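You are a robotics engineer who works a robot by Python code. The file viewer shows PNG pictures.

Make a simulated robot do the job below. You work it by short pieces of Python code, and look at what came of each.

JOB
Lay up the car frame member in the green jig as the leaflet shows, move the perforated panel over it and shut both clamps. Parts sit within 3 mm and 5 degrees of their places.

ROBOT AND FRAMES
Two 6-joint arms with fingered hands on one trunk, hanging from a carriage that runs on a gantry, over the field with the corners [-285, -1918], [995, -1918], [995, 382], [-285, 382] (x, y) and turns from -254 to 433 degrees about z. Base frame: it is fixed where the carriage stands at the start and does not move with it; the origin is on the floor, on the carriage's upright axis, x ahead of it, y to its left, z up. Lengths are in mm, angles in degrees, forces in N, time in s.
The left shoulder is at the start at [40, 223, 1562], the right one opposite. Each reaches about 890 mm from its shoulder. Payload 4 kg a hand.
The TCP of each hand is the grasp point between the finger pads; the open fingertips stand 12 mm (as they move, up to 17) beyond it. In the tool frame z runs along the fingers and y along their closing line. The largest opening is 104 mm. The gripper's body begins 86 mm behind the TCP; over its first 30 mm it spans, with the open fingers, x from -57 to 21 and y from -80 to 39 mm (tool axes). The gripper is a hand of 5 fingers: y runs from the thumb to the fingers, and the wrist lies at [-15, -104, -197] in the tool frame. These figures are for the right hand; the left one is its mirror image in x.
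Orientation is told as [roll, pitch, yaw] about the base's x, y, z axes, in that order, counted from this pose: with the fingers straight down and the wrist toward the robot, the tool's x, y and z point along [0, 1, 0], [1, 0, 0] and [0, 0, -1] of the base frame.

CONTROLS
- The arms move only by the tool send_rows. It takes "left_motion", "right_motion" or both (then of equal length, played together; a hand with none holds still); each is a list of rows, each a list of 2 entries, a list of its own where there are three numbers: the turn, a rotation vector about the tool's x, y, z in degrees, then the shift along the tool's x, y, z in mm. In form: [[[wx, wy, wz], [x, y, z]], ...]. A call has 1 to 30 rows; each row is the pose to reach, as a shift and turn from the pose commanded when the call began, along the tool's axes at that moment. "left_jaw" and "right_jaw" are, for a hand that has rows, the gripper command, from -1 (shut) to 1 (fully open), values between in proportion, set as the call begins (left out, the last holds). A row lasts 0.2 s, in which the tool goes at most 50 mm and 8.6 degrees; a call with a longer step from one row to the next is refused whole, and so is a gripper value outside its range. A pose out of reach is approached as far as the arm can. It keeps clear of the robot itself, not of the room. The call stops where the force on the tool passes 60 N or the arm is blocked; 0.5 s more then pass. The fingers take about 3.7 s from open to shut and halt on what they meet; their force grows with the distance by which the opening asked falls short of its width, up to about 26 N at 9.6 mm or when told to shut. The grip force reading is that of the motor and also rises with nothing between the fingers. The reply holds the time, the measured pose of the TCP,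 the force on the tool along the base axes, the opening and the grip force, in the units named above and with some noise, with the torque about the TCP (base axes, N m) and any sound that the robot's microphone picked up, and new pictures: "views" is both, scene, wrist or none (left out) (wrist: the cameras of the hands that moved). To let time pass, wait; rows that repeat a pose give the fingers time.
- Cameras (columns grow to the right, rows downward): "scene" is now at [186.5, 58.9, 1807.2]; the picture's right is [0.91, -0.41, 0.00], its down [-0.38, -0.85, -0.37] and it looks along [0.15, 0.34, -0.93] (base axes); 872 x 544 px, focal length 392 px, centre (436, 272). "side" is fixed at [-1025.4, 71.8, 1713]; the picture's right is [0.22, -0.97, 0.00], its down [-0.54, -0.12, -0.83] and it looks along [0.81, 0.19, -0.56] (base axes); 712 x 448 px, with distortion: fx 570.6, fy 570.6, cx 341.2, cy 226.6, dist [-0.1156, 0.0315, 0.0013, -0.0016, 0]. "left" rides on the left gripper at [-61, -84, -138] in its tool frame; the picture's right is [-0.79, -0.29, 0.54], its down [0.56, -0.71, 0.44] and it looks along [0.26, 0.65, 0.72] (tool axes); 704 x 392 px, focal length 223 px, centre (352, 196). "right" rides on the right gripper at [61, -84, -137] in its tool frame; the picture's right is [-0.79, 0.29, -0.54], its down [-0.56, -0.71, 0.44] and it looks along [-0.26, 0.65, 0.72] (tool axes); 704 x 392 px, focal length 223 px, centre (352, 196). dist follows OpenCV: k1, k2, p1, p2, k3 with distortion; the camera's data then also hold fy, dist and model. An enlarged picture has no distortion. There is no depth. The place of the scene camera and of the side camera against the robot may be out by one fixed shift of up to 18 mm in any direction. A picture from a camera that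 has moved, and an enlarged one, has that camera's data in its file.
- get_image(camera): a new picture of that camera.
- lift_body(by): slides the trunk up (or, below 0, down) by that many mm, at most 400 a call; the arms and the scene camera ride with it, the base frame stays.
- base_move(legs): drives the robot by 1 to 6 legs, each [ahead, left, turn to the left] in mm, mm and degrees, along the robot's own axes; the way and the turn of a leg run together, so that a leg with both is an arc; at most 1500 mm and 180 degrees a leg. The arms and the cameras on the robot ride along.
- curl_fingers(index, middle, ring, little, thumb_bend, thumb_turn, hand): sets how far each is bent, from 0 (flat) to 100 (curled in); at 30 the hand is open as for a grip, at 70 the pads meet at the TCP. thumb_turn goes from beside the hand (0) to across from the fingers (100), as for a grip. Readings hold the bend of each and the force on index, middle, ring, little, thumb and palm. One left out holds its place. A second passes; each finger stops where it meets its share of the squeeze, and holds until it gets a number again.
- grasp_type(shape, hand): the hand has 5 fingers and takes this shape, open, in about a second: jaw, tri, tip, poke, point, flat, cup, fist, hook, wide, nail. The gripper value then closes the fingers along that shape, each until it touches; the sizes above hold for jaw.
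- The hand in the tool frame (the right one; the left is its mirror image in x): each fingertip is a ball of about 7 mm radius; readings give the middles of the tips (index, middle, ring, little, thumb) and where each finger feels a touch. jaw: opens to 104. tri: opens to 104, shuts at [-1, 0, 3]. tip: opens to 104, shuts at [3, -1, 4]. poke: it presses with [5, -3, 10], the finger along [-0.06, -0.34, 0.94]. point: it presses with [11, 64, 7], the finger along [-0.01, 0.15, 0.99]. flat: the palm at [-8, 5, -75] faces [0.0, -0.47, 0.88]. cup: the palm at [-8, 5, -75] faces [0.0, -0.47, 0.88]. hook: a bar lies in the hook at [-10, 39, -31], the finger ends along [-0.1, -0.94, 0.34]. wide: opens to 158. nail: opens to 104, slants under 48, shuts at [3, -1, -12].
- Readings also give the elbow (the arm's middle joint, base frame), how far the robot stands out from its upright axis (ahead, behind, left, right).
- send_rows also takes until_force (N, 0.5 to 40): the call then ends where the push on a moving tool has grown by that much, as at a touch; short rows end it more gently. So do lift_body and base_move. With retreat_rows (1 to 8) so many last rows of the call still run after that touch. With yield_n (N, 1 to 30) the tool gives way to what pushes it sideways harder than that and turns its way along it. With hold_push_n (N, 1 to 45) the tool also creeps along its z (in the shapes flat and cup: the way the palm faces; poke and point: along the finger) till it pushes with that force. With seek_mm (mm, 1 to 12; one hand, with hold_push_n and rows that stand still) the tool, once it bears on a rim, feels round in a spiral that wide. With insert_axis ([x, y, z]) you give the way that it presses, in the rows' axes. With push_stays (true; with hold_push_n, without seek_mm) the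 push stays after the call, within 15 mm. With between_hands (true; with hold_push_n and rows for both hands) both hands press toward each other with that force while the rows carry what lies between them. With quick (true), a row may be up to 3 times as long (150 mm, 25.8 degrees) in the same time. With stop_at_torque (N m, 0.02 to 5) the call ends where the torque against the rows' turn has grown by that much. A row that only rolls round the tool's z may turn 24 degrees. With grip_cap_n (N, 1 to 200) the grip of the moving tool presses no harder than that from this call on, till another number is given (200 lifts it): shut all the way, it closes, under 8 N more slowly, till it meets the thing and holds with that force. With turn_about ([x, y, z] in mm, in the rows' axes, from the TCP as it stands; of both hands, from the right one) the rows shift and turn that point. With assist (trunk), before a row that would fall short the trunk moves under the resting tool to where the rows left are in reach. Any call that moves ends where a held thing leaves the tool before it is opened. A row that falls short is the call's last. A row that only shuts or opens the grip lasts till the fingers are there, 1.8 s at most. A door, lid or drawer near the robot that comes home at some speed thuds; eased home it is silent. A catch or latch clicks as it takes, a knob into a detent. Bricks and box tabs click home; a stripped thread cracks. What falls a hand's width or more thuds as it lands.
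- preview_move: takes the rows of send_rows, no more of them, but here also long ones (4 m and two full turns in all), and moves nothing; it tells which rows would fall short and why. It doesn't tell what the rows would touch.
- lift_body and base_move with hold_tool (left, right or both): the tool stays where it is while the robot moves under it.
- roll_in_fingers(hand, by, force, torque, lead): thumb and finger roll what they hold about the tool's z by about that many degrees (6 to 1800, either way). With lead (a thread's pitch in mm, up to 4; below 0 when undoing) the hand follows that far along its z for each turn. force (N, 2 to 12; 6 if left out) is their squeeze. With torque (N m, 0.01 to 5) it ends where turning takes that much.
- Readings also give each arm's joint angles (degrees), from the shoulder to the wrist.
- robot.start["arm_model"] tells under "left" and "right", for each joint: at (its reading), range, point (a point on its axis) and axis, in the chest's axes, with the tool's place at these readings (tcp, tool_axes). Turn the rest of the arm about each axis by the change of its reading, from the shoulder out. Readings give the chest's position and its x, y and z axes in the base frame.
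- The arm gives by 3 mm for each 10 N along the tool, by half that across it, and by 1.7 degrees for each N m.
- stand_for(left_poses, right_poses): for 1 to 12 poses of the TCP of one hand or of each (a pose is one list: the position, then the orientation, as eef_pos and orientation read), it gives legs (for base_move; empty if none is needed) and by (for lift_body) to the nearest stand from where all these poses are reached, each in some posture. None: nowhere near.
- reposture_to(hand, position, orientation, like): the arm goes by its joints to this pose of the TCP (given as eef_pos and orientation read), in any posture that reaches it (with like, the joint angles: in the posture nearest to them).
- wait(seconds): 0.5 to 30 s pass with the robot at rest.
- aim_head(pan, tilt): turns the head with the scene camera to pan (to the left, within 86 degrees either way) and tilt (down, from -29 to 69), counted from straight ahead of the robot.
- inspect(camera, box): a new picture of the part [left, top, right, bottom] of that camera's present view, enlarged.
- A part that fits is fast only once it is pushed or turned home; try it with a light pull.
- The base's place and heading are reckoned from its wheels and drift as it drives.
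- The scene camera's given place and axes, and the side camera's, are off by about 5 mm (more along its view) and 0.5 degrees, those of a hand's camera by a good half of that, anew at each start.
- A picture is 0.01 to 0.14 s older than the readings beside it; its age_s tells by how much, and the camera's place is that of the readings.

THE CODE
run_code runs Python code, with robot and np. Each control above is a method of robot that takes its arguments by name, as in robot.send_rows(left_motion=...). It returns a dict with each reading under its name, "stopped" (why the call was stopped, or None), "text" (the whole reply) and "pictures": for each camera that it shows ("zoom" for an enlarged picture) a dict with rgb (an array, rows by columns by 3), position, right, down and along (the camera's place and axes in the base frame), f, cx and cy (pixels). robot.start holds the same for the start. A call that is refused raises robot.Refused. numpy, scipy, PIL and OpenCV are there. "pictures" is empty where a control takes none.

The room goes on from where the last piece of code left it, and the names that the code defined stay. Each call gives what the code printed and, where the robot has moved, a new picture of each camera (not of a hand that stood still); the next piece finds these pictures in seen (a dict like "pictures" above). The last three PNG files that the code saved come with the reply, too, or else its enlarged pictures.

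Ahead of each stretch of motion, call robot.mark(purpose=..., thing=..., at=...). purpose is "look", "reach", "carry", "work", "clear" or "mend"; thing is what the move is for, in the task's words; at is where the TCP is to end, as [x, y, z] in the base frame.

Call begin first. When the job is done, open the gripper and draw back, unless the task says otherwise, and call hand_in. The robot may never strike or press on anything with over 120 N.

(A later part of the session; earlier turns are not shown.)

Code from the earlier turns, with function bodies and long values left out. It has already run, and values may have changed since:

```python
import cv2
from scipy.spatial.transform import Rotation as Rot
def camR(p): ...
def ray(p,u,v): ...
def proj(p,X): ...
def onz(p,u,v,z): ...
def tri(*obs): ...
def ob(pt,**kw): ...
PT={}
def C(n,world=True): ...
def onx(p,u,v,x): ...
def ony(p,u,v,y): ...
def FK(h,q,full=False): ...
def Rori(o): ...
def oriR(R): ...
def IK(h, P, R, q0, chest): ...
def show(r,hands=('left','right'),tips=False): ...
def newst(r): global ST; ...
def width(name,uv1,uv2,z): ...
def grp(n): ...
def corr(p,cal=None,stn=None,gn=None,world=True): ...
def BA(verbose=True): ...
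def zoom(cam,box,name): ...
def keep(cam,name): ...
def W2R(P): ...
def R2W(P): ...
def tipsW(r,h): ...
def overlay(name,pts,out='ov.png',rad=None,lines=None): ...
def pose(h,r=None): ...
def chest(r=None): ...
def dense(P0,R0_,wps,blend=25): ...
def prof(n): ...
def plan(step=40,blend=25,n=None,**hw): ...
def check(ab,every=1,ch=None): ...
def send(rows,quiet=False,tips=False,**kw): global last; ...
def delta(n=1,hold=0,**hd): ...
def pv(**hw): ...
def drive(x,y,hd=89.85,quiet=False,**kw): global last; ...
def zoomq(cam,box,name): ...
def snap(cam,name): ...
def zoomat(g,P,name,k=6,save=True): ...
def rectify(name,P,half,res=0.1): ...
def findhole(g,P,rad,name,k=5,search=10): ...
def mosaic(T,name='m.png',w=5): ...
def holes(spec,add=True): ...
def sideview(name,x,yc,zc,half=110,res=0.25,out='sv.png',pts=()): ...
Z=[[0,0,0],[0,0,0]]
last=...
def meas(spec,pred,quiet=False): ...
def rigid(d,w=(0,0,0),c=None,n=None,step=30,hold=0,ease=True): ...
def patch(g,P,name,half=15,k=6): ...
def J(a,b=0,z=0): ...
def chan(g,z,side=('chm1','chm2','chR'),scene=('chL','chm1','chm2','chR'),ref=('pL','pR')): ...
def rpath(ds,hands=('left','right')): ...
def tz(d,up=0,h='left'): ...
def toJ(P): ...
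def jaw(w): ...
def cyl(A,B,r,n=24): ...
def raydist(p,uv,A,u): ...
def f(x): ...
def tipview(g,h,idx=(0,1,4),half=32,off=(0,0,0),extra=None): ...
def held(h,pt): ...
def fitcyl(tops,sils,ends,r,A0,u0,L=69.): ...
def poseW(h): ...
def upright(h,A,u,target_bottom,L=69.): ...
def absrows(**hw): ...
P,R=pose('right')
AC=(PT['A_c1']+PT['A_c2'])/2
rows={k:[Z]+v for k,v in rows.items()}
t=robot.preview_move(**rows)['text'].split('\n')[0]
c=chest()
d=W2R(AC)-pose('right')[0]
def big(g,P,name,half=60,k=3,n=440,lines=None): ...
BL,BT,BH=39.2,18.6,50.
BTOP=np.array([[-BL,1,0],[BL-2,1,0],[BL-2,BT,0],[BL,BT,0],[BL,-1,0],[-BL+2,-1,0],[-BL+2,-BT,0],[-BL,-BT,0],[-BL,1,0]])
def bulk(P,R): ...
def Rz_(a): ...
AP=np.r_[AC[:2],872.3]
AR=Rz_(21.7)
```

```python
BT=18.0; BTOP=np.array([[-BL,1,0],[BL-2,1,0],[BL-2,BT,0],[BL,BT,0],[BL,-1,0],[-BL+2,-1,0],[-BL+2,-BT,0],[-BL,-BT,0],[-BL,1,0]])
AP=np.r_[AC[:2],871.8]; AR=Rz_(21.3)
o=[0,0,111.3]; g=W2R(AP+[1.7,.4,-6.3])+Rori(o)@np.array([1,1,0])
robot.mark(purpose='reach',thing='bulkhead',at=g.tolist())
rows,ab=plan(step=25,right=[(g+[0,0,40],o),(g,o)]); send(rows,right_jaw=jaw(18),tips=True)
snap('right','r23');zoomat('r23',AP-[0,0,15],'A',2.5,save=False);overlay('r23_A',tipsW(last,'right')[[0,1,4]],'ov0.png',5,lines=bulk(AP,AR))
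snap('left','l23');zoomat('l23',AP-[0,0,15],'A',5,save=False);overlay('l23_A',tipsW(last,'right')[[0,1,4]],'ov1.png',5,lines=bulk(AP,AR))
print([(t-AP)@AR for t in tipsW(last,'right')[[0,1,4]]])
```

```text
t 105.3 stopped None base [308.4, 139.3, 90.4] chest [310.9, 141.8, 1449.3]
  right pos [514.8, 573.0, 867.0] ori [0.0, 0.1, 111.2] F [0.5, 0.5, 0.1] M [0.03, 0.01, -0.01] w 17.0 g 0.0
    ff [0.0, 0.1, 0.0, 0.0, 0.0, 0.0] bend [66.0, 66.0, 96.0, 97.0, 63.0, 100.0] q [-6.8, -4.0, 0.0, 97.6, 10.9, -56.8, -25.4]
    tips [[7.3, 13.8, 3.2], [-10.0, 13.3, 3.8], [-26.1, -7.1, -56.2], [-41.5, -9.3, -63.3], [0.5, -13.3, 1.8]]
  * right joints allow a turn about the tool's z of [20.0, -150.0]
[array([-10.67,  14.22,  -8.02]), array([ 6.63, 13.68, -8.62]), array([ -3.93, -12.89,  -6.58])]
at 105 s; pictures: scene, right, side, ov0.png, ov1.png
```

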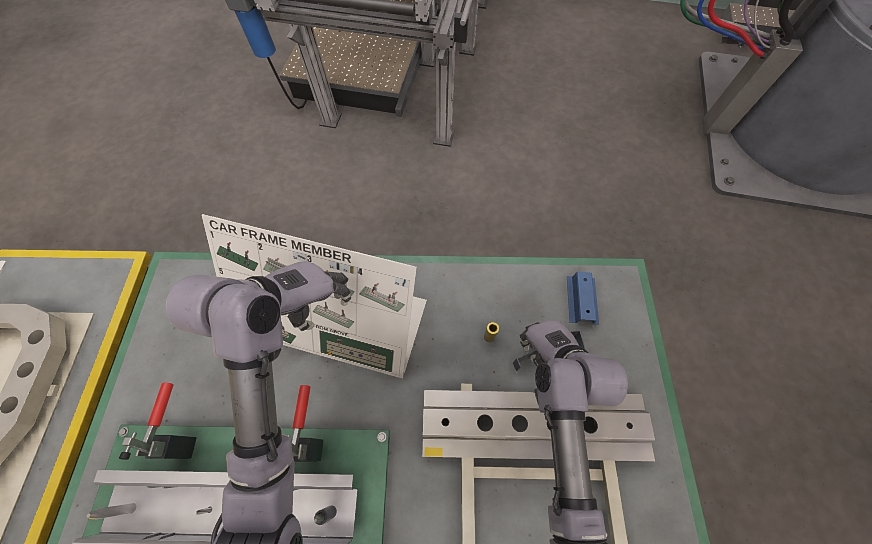

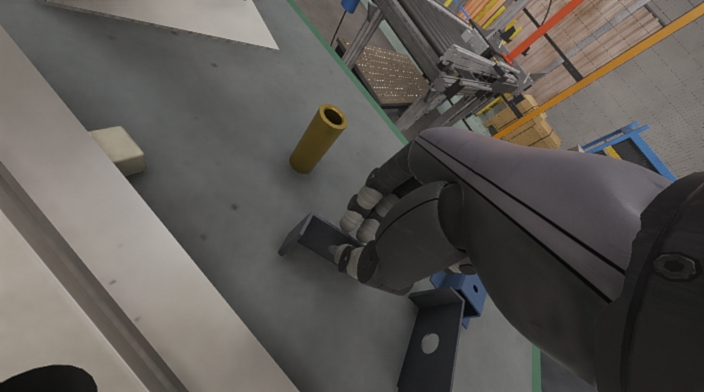

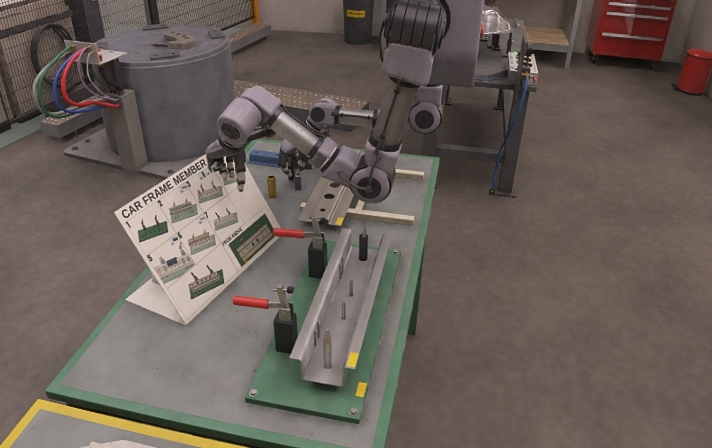

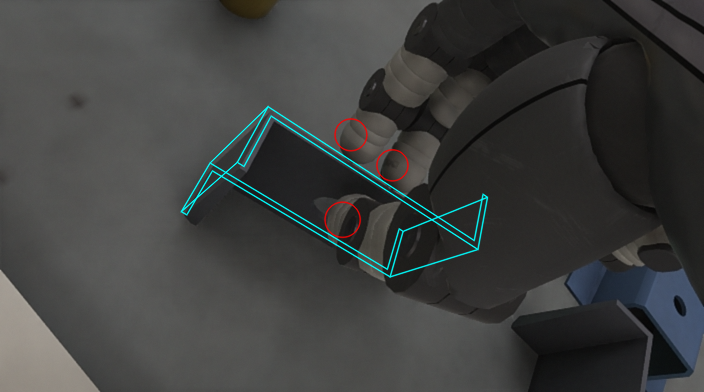

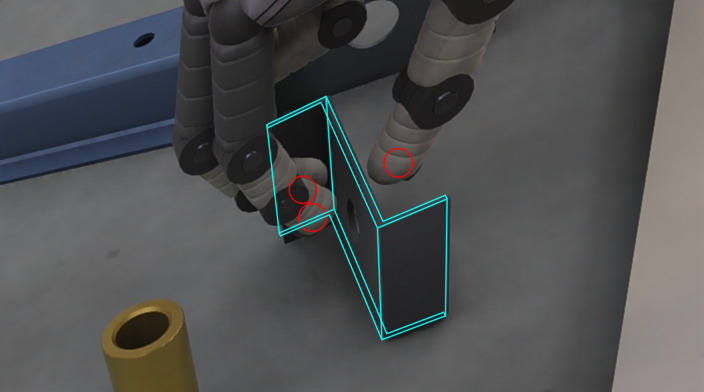

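```python
d=AR@np.array([3,0.5,-1.8])
send(rpath([d,d,d,d],['right']),right_jaw=-1,grip_cap_n=14,tips=True)
snap('right','r24');zoomat('r24',AP-[0,0,15],'A',2.5,save=False);overlay('r24_A',[],'ov0.png',5,lines=bulk(AP,AR))
snap('left','l24');zoomat('l24',AP-[0,0,15],'A',5,save=False);overlay('l24_A',[],'ov1.png',5,lines=bulk(AP,AR))
print([(t-AP)@AR for t in tipsW(last,'right')[[0,1,4]]])
```

```text
t 106.6 stopped None base [308.4, 139.3, 90.4] chest [310.9, 141.8, 1449.2]
  right pos [519.3, 576.7, 864.2] ori [0.0, 0.1, 111.2] F [-0.4, -0.6, -0.4] M [-0.01, -0.03, 0.03] w 0.0 g 14.3
    ff [6.6, 6.1, 0.0, 0.0, 12.5, 0.0] bend [70.0, 71.0, 97.0, 98.0, 71.0, 100.0] q [-6.4, -3.4, 0.0, 97.0, 11.5, -56.5, -25.4]
    tips [[5.6, 7.6, 3.9], [-10.0, 6.0, 2.4], [-26.2, -7.3, -57.7], [-41.8, -9.6, -64.3], [-0.6, -5.5, 2.5]]
  * left_mean force [0.3, 0.13, 0.31]
  * right_mean force [0.31, 0.0, 0.17]
  * right_touch [[5.8, 2.5, 4.6], [-10.0, 1.3, 3.5], None, None, [0.6, 0.5, 3.2]]
  * right joints allow a turn about the tool's z of [20.0, -150.0]
[array([ -3.45,   9.83, -11.51]), array([ 12.15,   8.2 , -10.01]), array([  2.73,  -3.28, -10.09])]
at 107 s; pictures: scene, right, side, ov0.png, ov1.png
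```

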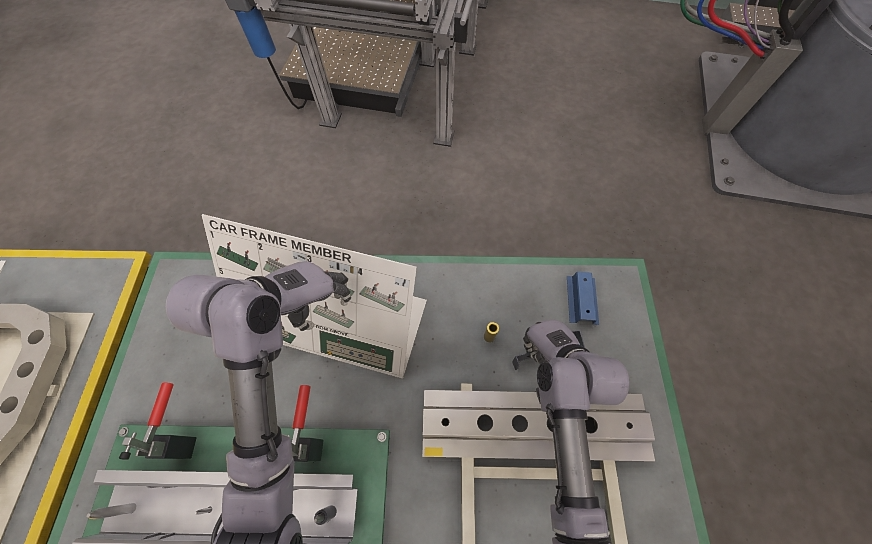

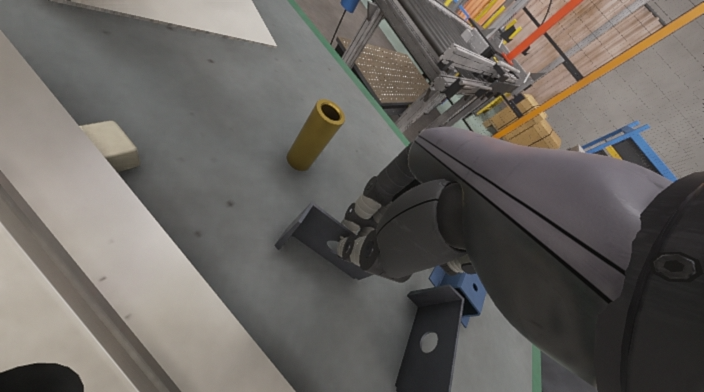

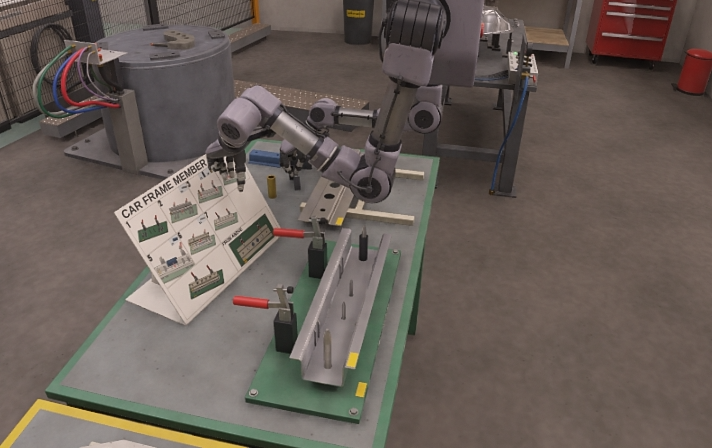

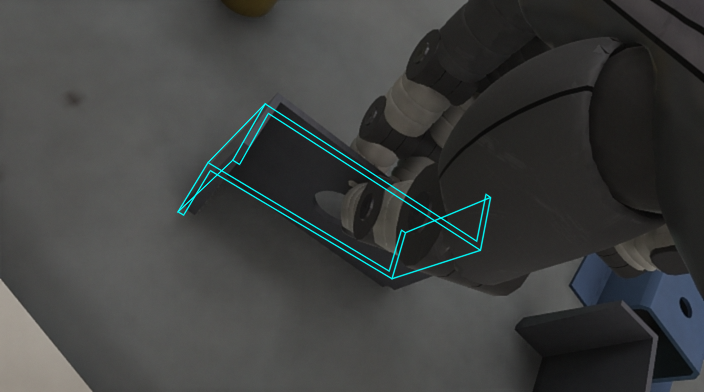

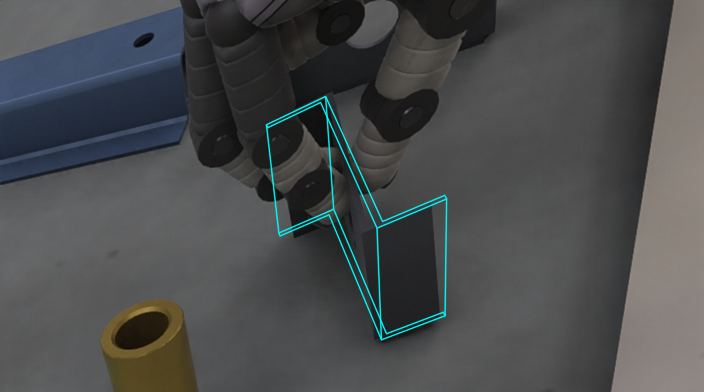

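```python
robot.mark(purpose='carry',thing='bulkhead',at=W2R(J(115,0,906)).tolist())
last=robot.lift_body(by=75); show(last,['right'],True)
assert last['right_finger forces'][4]>5
robot.mark(purpose='reach',thing='gold sleeve',at=W2R(PT['gold']-[0,0,7]).tolist())
c=chest(); d=W2R(PT['gold'])-pose('left')[0]; drive(c[0]+d[0],c[1]+d[1],hd=90,quiet=True)
last=robot.grasp_type(shape='tip',hand='left'); show(last,tips=True)
snap('scene','s25');snap('right','r25');snap('side','d25');snap('left','l25')
mosaic([patch(g,PT[n],n) for g,n in [('l25','gold'),('s25','gold'),('s25','pR')]],'m2.png',3)
zoomat('r25',held('right',[0,0,10]),'A',2.5)
```

```text
t 108.1 stopped None base [308.4, 139.3, 90.4] chest [310.9, 141.4, 1525.4]
  right pos [518.7, 574.2, 938.2] ori [0.0, 0.1, 111.2] F [0.6, -0.1, -0.9] M [0.02, 0.03, 0.04] w 0.0 g 14.2
    ff [6.9, 6.7, 0.0, 0.0, 13.4, 0.0] bend [70.0, 71.0, 100.0, 100.0, 70.0, 100.0] q [-6.5, -3.5, 0.0, 97.1, 11.4, -56.5, -25.4]
    tips [[6.3, 5.9, 4.1], [-9.9, 5.1, 3.6], [-27.6, -5.5, -64.7], [-42.9, -7.9, -70.4], [-0.3, -6.0, 3.1]]
  * right_touch [[6.4, 1.6, 3.8], [-9.4, -0.2, 4.1], None, None, [0.2, -0.9, 3.0]]
t 111.3 stopped None base [638.7, 163.2, 90.2] chest [636.6, 163.6, 1524.3]
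  left pos [444.6, 622.0, 1124.0] ori [0.0, 0.1, 45.3] F [-0.9, 0.1, 0.0] M [0.02, 0.03, -0.01] w 94.2 g 0.0
    ff [0.1, 0.0, 0.0, 0.0, 0.1, 0.0] bend [31.0, 90.0, 95.0, 96.0, 34.0, 98.0] q [7.1, -1.1, 0.0, 118.9, 24.2, -97.5, -35.6]
    tips [[-11.4, 57.6, 3.5], [10.1, -4.3, -41.9], [26.3, -7.0, -55.6], [42.4, -10.2, -62.2], [-0.3, -58.1, 1.9]]
  right pos [848.1, 595.6, 939.2] ori [-0.1, 0.1, 110.7] F [0.7, 0.1, -1.0] M [-0.02, 0.01, -0.03] w 0.0 g 13.8
    ff [7.0, 6.6, 0.0, 0.1, 13.4, 0.0] bend [70.0, 71.0, 100.0, 100.0, 70.0, 100.0] q [-6.6, -3.5, 0.0, 97.3, 11.4, -56.6, -25.3]
    tips [[6.3, 5.9, 4.1], [-9.9, 5.1, 3.6], [-27.6, -5.5, -64.7], [-42.9, -7.9, -70.4], [-0.3, -6.0, 3.1]]
  * right_touch [[6.2, 2.4, 4.1], [-8.9, 0.1, 4.1], None, None, [0.3, -1.5, 3.7]]
at 113 s; pictures: scene, right, left, side, m2.png, r25_A.png
```

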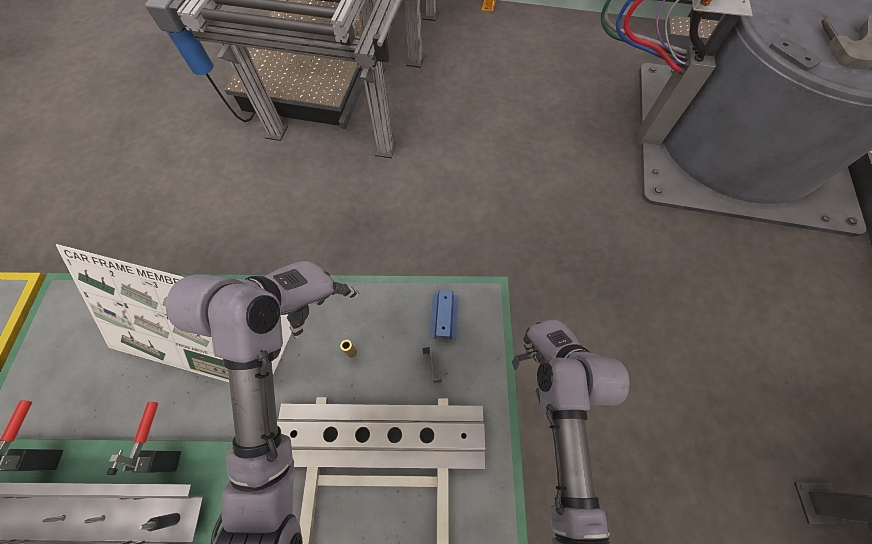

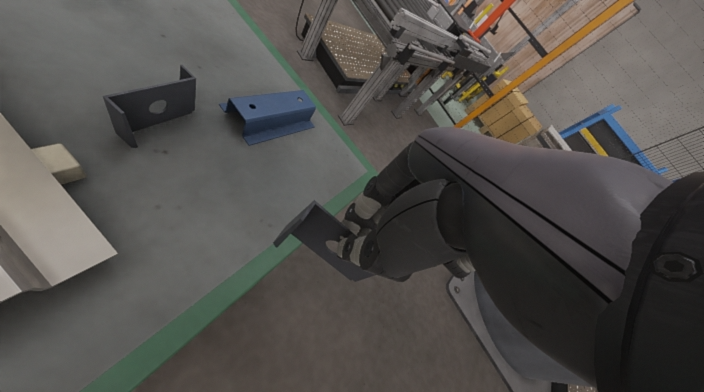

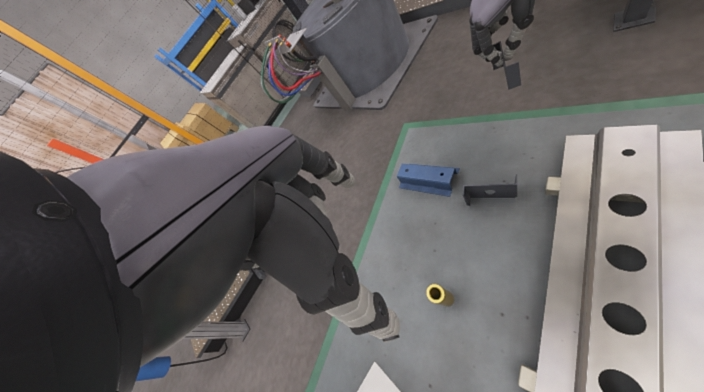

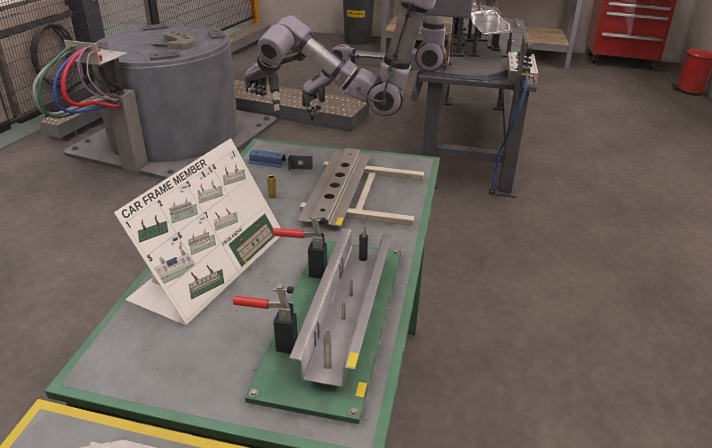

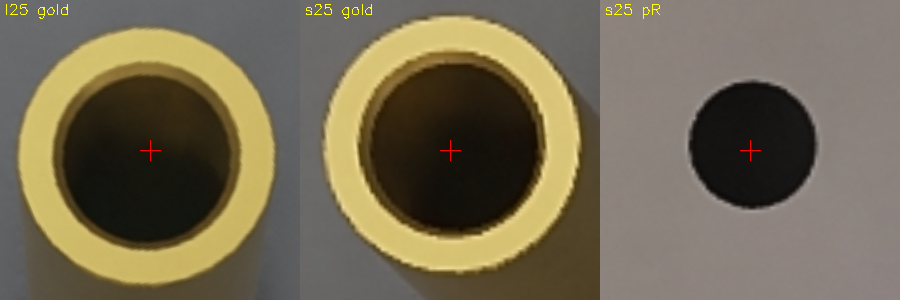

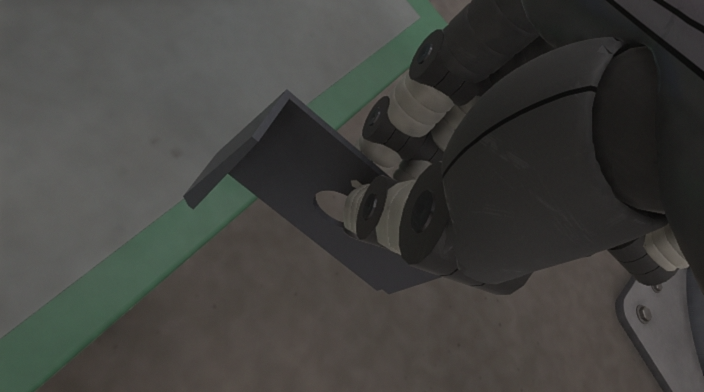

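```python
og=[-11,0,60]; pin_t=np.array([-3.8,0.3,3.4])
gg=W2R(PT['gold']+[0,0,-10])-Rori(og)@pin_t; c=chest()
rows,ab=plan(step=40,blend=30,left=[(gg+[0,0,100],og),(gg+[0,0,26],og)],right=[([c[0]+138,c[1]+430,1020],[0,0,184])]); check(ab,4)
t=robot.preview_move(**rows)['text'].split('\n')[0]; print(t); print('wrist',gg+Rori(og)@np.array([15,-104,-197]))
assert t.startswith('every')
send(rows,left_jaw=jaw(38),tips=True)
snap('scene','s26');snap('right','r26');snap('side','d26');snap('left','l26')
mosaic([patch(g,PT[n],n,half=20) for g,n in [('l26','gold'),('d26','gold'),('r26','gold')]],'m2.png',3)
Lg=cyl(PT['gold'],PT['gold']-[0,0,69],12.8)
mosaic([tipview(g,'left',(0,4),half=45,extra=Lg) for g in('l26','r26','d26')],'m.png',3)
```

```text
left 0 [ 444.  622. 1117.] [  7.  -1.   0. 118.  24. -96. -35.] 0.0
left 4 [ 435.  622. 1045.] [  3.   3.   0. 108.  28. -82. -31.] 0.0
left 8 [428. 622. 970.] [  2.   4.   0.  95.  32. -70. -29.] 0.0
left 12 [428. 622. 910.] [  4.   4.   0.  82.  34. -60. -36.] 0.0
right 0 [846. 596. 942.] [ -6.  -3.   0.  98.  13. -58. -28.] 0.0
right 4 [821. 595. 969.] [ -2.  -1.   0. 101.  26. -74. -50.] 0.0
right 8 [795. 594. 997.] [  5.  -2.   0.  99.  33. -92. -69.] 0.0
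right 12 [ 775.  594. 1020.] [  11.   -5.    0.   96.   34. -106.  -83.] 0.0
every row is in reach
wrist [ 330.38  557.93 1074.41]
t 118.1 stopped None base [638.7, 163.2, 90.2] chest [636.6, 163.6, 1524.3]
  left pos [427.5, 620.8, 912.6] ori [-10.8, 0.0, 60.0] F [-0.5, -0.7, 0.1] M [-0.01, 0.0, -0.03] w 39.1 g 0.2
    ff [0.1, 0.1, 0.0, 0.0, 0.0, 0.0] bend [56.0, 93.0, 95.0, 96.0, 55.0, 100.0] q [3.3, 3.8, 0.0, 83.2, 33.8, -60.8, -35.9]
    tips [[-7.6, 24.3, 3.7], [10.5, -4.6, -46.6], [26.3, -7.0, -55.6], [42.4, -10.2, -62.2], [-0.2, -27.4, 3.8]]
  right pos [774.3, 593.9, 1020.8] ori [0.3, -0.2, -176.1] F [-0.4, 0.0, -1.0] M [0.0, -0.02, 0.02] w 0.0 g 14.4
    ff [7.5, 6.4, 0.0, 0.0, 13.8, 0.0] bend [70.0, 71.0, 100.0, 100.0, 70.0, 100.0] q [11.5, -4.7, 0.0, 95.4, 34.1, -106.1, -82.7]
    tips [[6.3, 5.9, 4.1], [-9.6, 3.4, 3.9], [-27.4, -3.6, -66.6], [-43.2, -6.5, -70.9], [-0.3, -6.0, 3.1]]
  * right_touch [[5.9, 1.9, 3.8], [-9.4, -0.4, 4.3], None, None, [0.8, -1.1, 3.5]]
  * left joints allow a turn about the tool's z of [80.0, -60.0]
  * right joints allow a turn about the tool's z of [40.0, -10.0]
at 118 s; pictures: scene, right, left, side, m2.png, m.png
```

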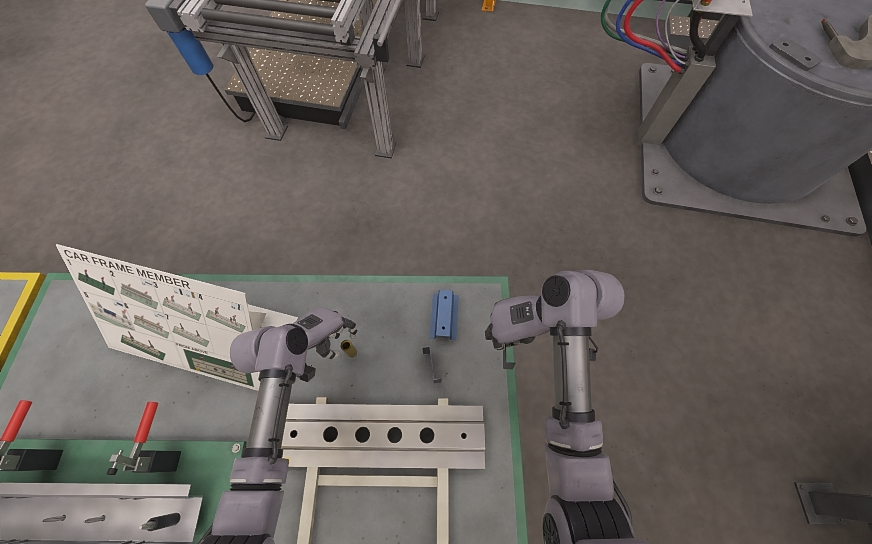

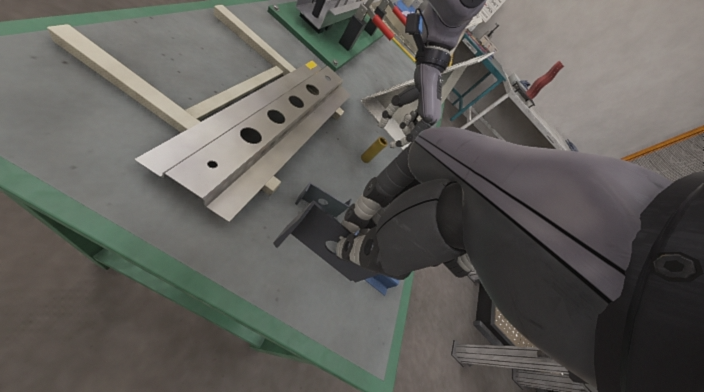

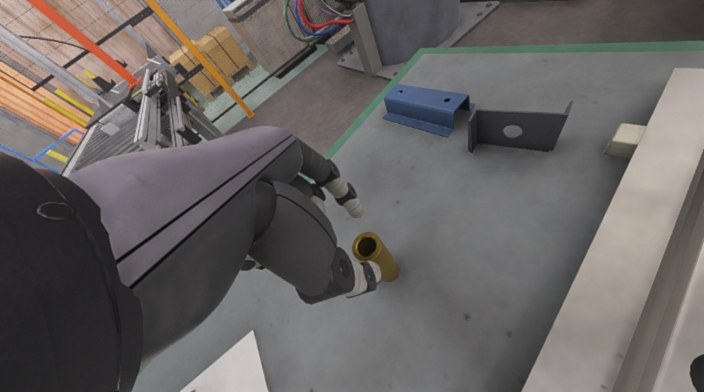

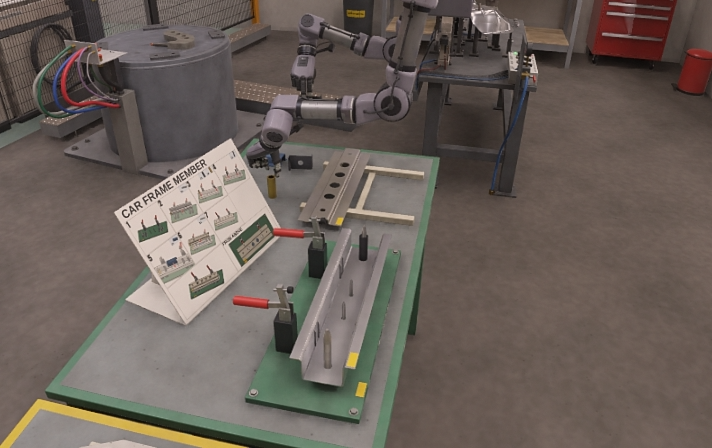

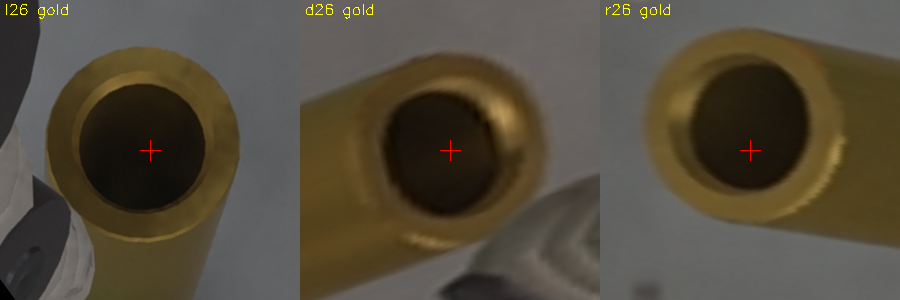

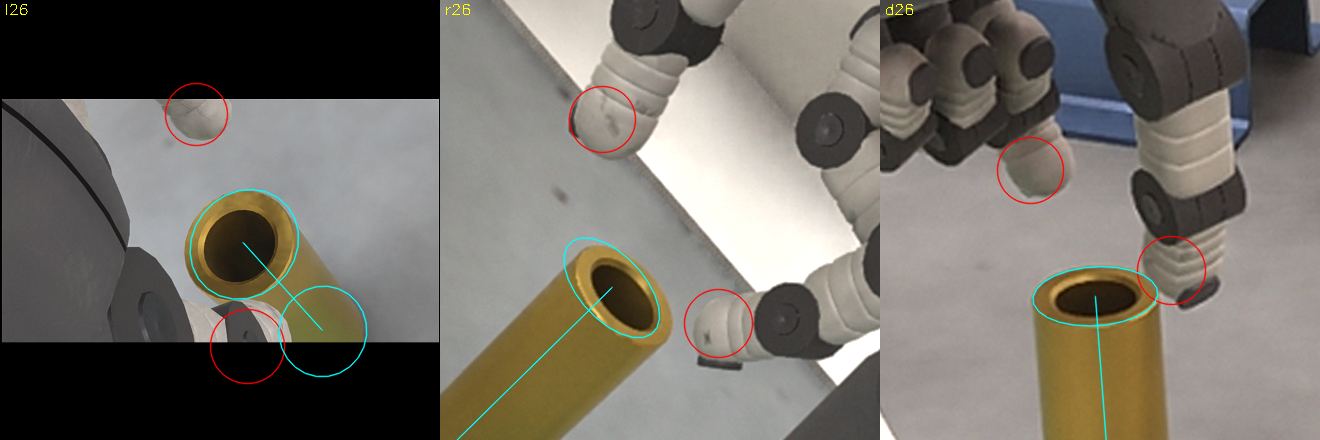

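```python
pin_t=np.array([-3.8,-1,3.6]); gg=W2R(PT['gold']+[-1.1,1.0,-10])-Rori(og)@pin_t
robot.mark(purpose='reach',thing='gold sleeve',at=gg.tolist())
rows,ab=plan(step=12,left=[(gg,og)]); send(rows,tips=True)
snap('scene','s27');snap('right','r27');snap('side','d27');snap('left','l27')
mosaic([patch(g,PT[n],n,half=20) for g,n in [('l27','gold'),('d27','gold'),('r27','gold')]],'m2.png',3)
mosaic([tipview(g,'left',(0,4),half=35,extra=Lg) for g in('l27','r27','d27')],'m.png',3)
print([(t-PT['gold'])@Rz_(-30) for t in tipsW(last,'left')[[0,4]]])
```

```text
t 119.3 stopped None base [638.7, 163.2, 90.2] chest [636.5, 163.6, 1524.3]
  left pos [424.2, 623.5, 882.8] ori [-10.8, 0.0, 59.9] F [-0.9, -0.4, -0.6] M [0.02, 0.01, 0.01] w 39.1 g 0.0
    ff [0.0, 0.0, 0.0, 0.0, 0.0, 0.0] bend [56.0, 93.0, 95.0, 96.0, 55.0, 100.0] q [5.8, 3.9, 0.0, 74.9, 36.0, -56.1, -40.0]
    tips [[-7.6, 24.3, 3.7], [10.5, -4.6, -46.6], [26.3, -7.0, -55.6], [42.4, -10.2, -62.2], [-0.2, -27.4, 3.8]]
  * right_touch [[6.1, 1.8, 4.0], [-8.8, -0.2, 4.4], None, None, [-0.2, -1.8, 2.9]]
  * left joints allow a turn about the tool's z of [60.0, -70.0]
[array([ -0.02,  23.69, -10.69]), array([ -7.38, -28.  , -12.17])]
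at 119 s; pictures: scene, left, side, m2.png, m.png
```

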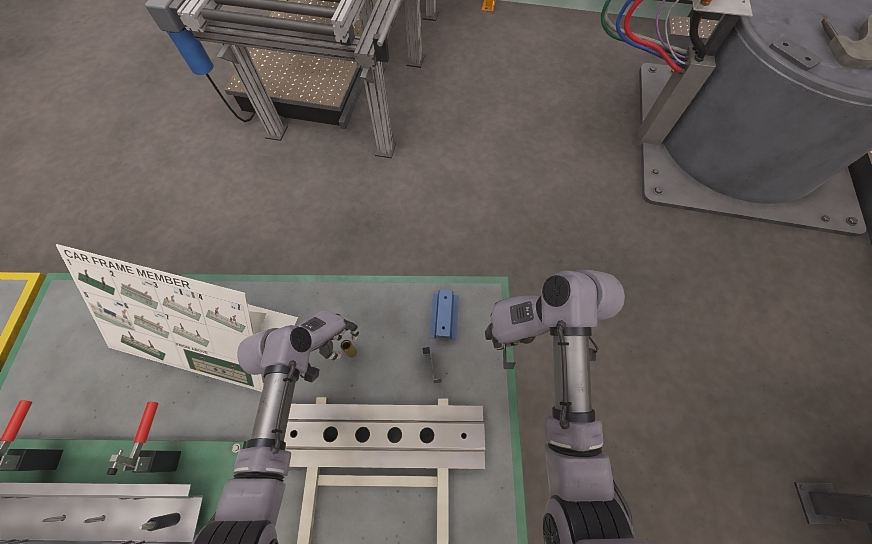

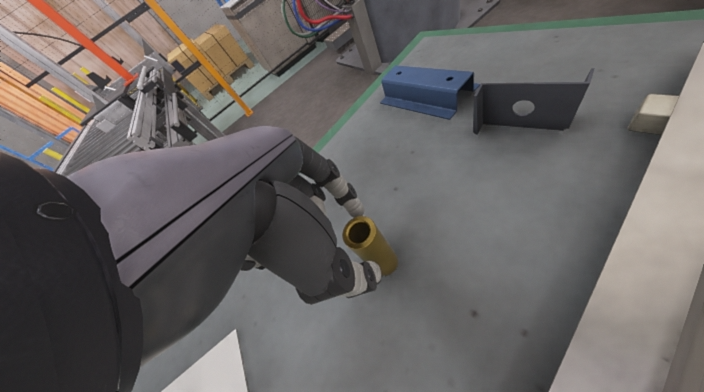

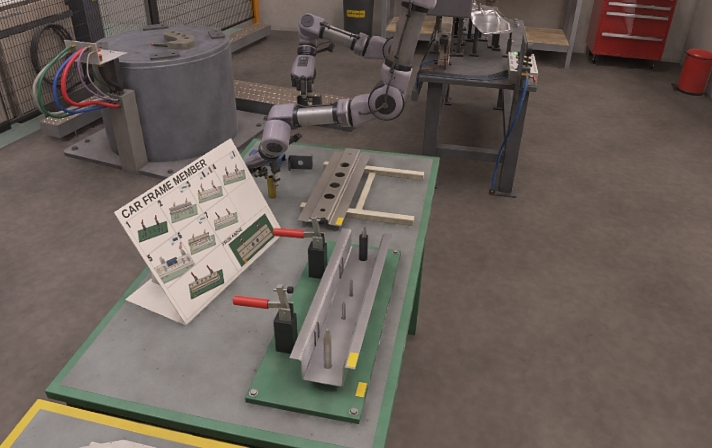

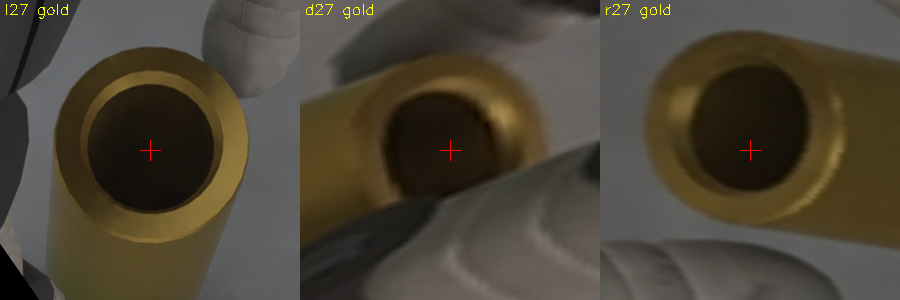

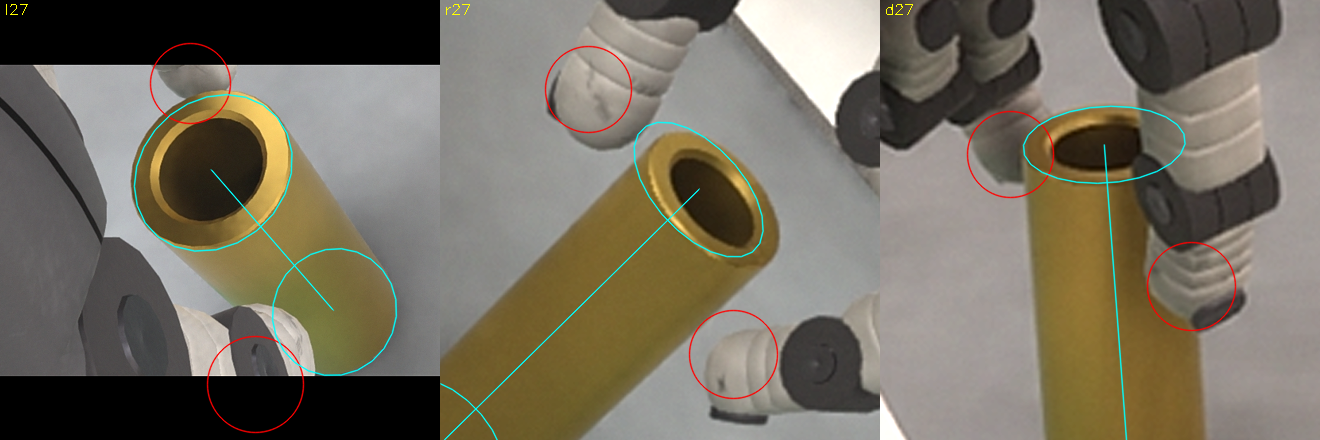

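```python
d=Rz_(-30)@np.array([2.3,2.0,0.5])
send(rpath([d,d],['left']),left_jaw=jaw(31),tips=True)
snap('left','l28');snap('side','d28');snap('right','r28')
mosaic([patch(g,PT[n],n,half=20) for g,n in [('l28','gold')]],'m2.png',1)
mosaic([tipview(g,'left',(0,4),half=35,extra=Lg) for g in('l28','r28','d28')],'m.png',3)
print([(t-PT['gold'])@Rz_(-30) for t in tipsW(last,'left')[[0,4]]])
```

```text
t 120.2 stopped None base [638.7, 163.2, 90.2] chest [636.5, 163.6, 1524.3]
  left pos [428.5, 625.2, 883.8] ori [-10.9, 0.1, 60.0] F [0.2, -0.2, 0.5] M [0.02, 0.01, -0.02] w 31.5 g 0.0
    ff [0.0, 0.1, 0.1, 0.0, 0.3, 0.0] bend [61.0, 93.0, 95.0, 96.0, 58.0, 100.0] q [5.9, 3.5, 0.0, 74.8, 35.6, -56.1, -39.9]
    tips [[-7.1, 19.8, 3.8], [10.2, -4.5, -47.9], [26.2, -6.4, -56.3], [42.4, -10.2, -62.2], [0.4, -22.0, 1.8]]
  * left_touch [None, None, None, None, [-1.8, -14.2, 2.2]]
  * right_touch [[6.1, 2.7, 3.5], [-8.6, 0.0, 4.7], None, None, [0.0, -1.0, 3.2]]
  * left joints allow a turn about the tool's z of [60.0, -70.0]
[array([ 2.34, 22.82, -9.9 ]), array([ -5.41, -18.98,  -9.28])]
at 120 s; pictures: scene, left, side, m2.png, m.png
```

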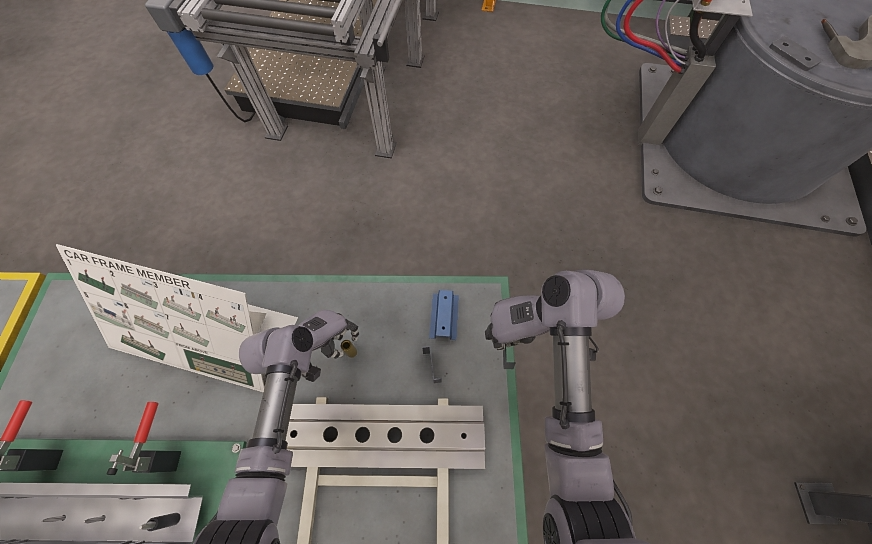

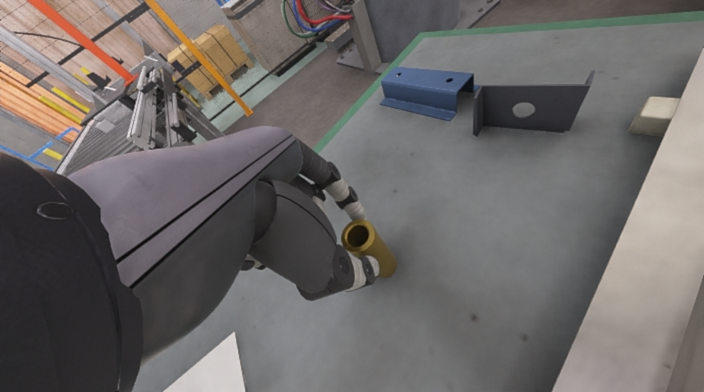

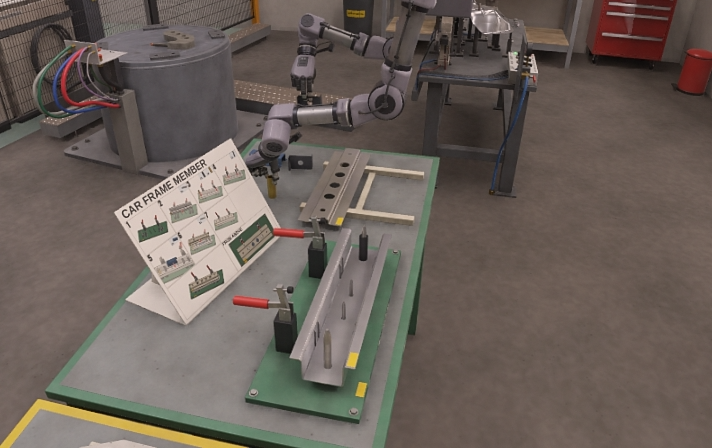

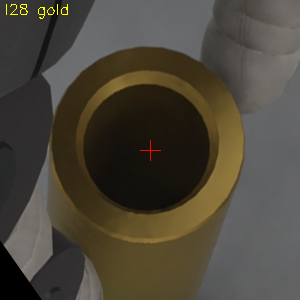

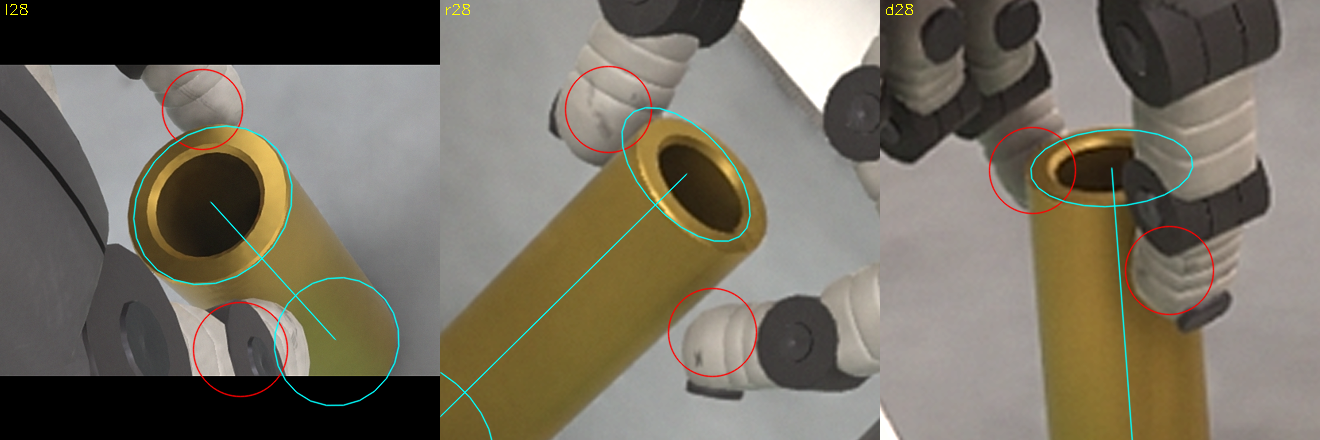

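```python
d=Rz_(-30)@np.array([0.8,-0.5,0])
send(rpath([d,d,d,d],['left']),left_jaw=jaw(17),grip_cap_n=12,tips=True)
snap('left','l29');snap('side','d29');snap('right','r29')
mosaic([tipview(g,'left',(0,4),half=45,extra=Lg) for g in('l29','r29','d29')],'m.png',3)
print([(t-PT['gold'])@Rz_(-30) for t in tipsW(last,'left')[[0,4]]])
```

```text
t 122.0 stopped None base [638.7, 163.2, 90.2] chest [636.6, 163.5, 1524.3]
  left pos [428.9, 624.1, 882.9] ori [-10.9, 0.1, 60.0] F [0.3, -0.6, 1.3] M [0.01, 0.01, -0.03] w 19.7 g 5.4
    ff [4.3, 0.0, 0.1, 0.0, 4.7, 0.0] bend [63.0, 99.0, 100.0, 100.0, 62.0, 100.0] q [5.7, 3.5, 0.0, 75.0, 35.6, -56.1, -39.8]
    tips [[-6.5, 15.4, 4.6], [9.8, -4.6, -57.2], [27.2, -6.4, -63.5], [41.7, -8.9, -68.6], [0.4, -19.1, 3.2]]
  * left_mean force [-0.04, -0.35, -0.01]
  * left_touch [[-3.8, 12.0, 5.1], None, None, None, [0.9, -12.8, 2.2]]
  * right_mean force [0.06, -0.06, -0.93]
  * right_touch [[6.5, 2.0, 4.2], [-8.9, 0.0, 4.1], None, None, [0.5, -0.8, 3.1]]
  * left joints allow a turn about the tool's z of [60.0, -70.0]
[array([  2.8 ,  17.66, -11.69]), array([ -4.25, -16.84, -11.56])]
at 122 s; pictures: scene, left, side, m.png
```

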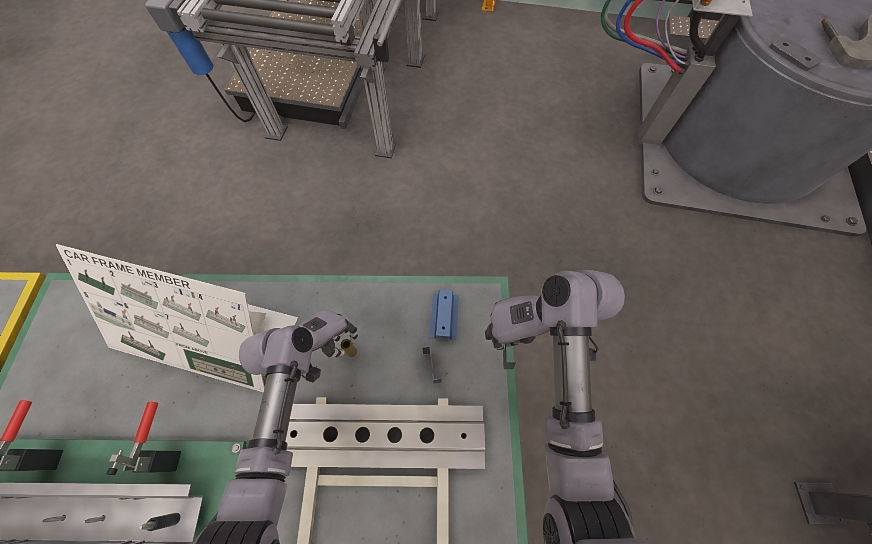

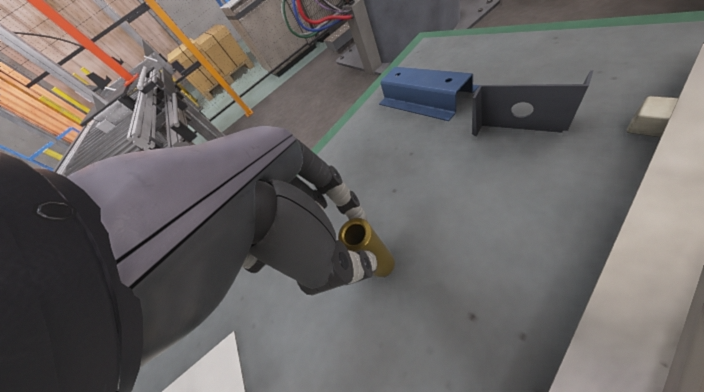

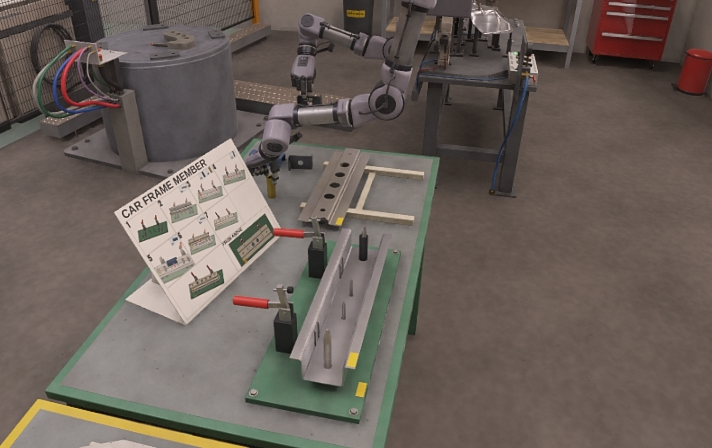

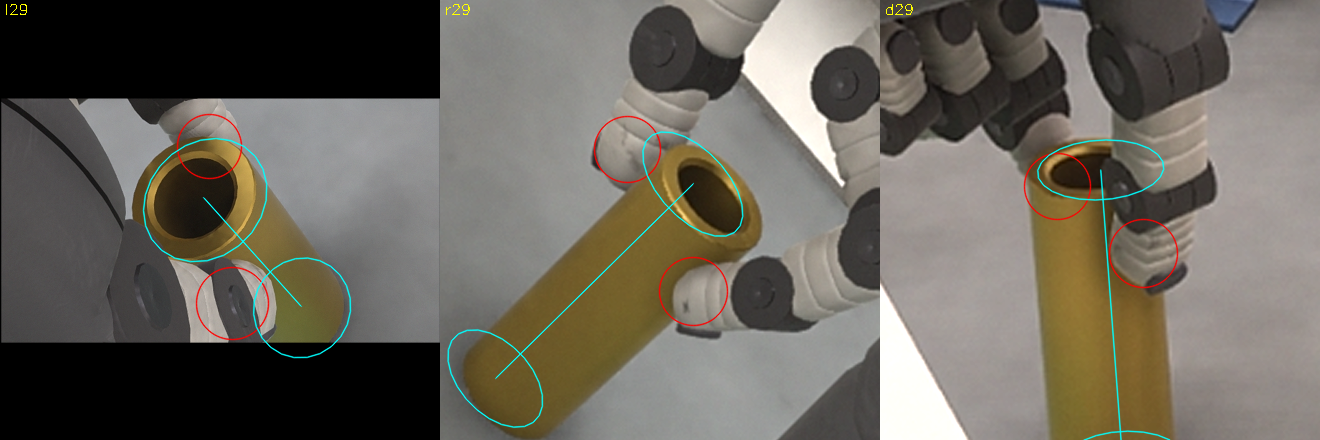

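```python
snap('scene','s29')
mosaic([patch(g,PT[n],n,half=30,k=4) for g,n in [('l29','gold'),('s29','gold')]],'m2.png',2)
zoomat('s29',PT['gold'],'g',6,save=False); overlay('s29_g',tipsW(last,'left')[[0,4]],'ov0.png',7,Lg)
zoomat('l29',PT['gold']-[0,0,20],'g',4,save=False); overlay('l29_g',[],'ov1.png',7,Lg)
```

```text
at 122 s; pictures: m2.png, ov0.png, ov1.png
```

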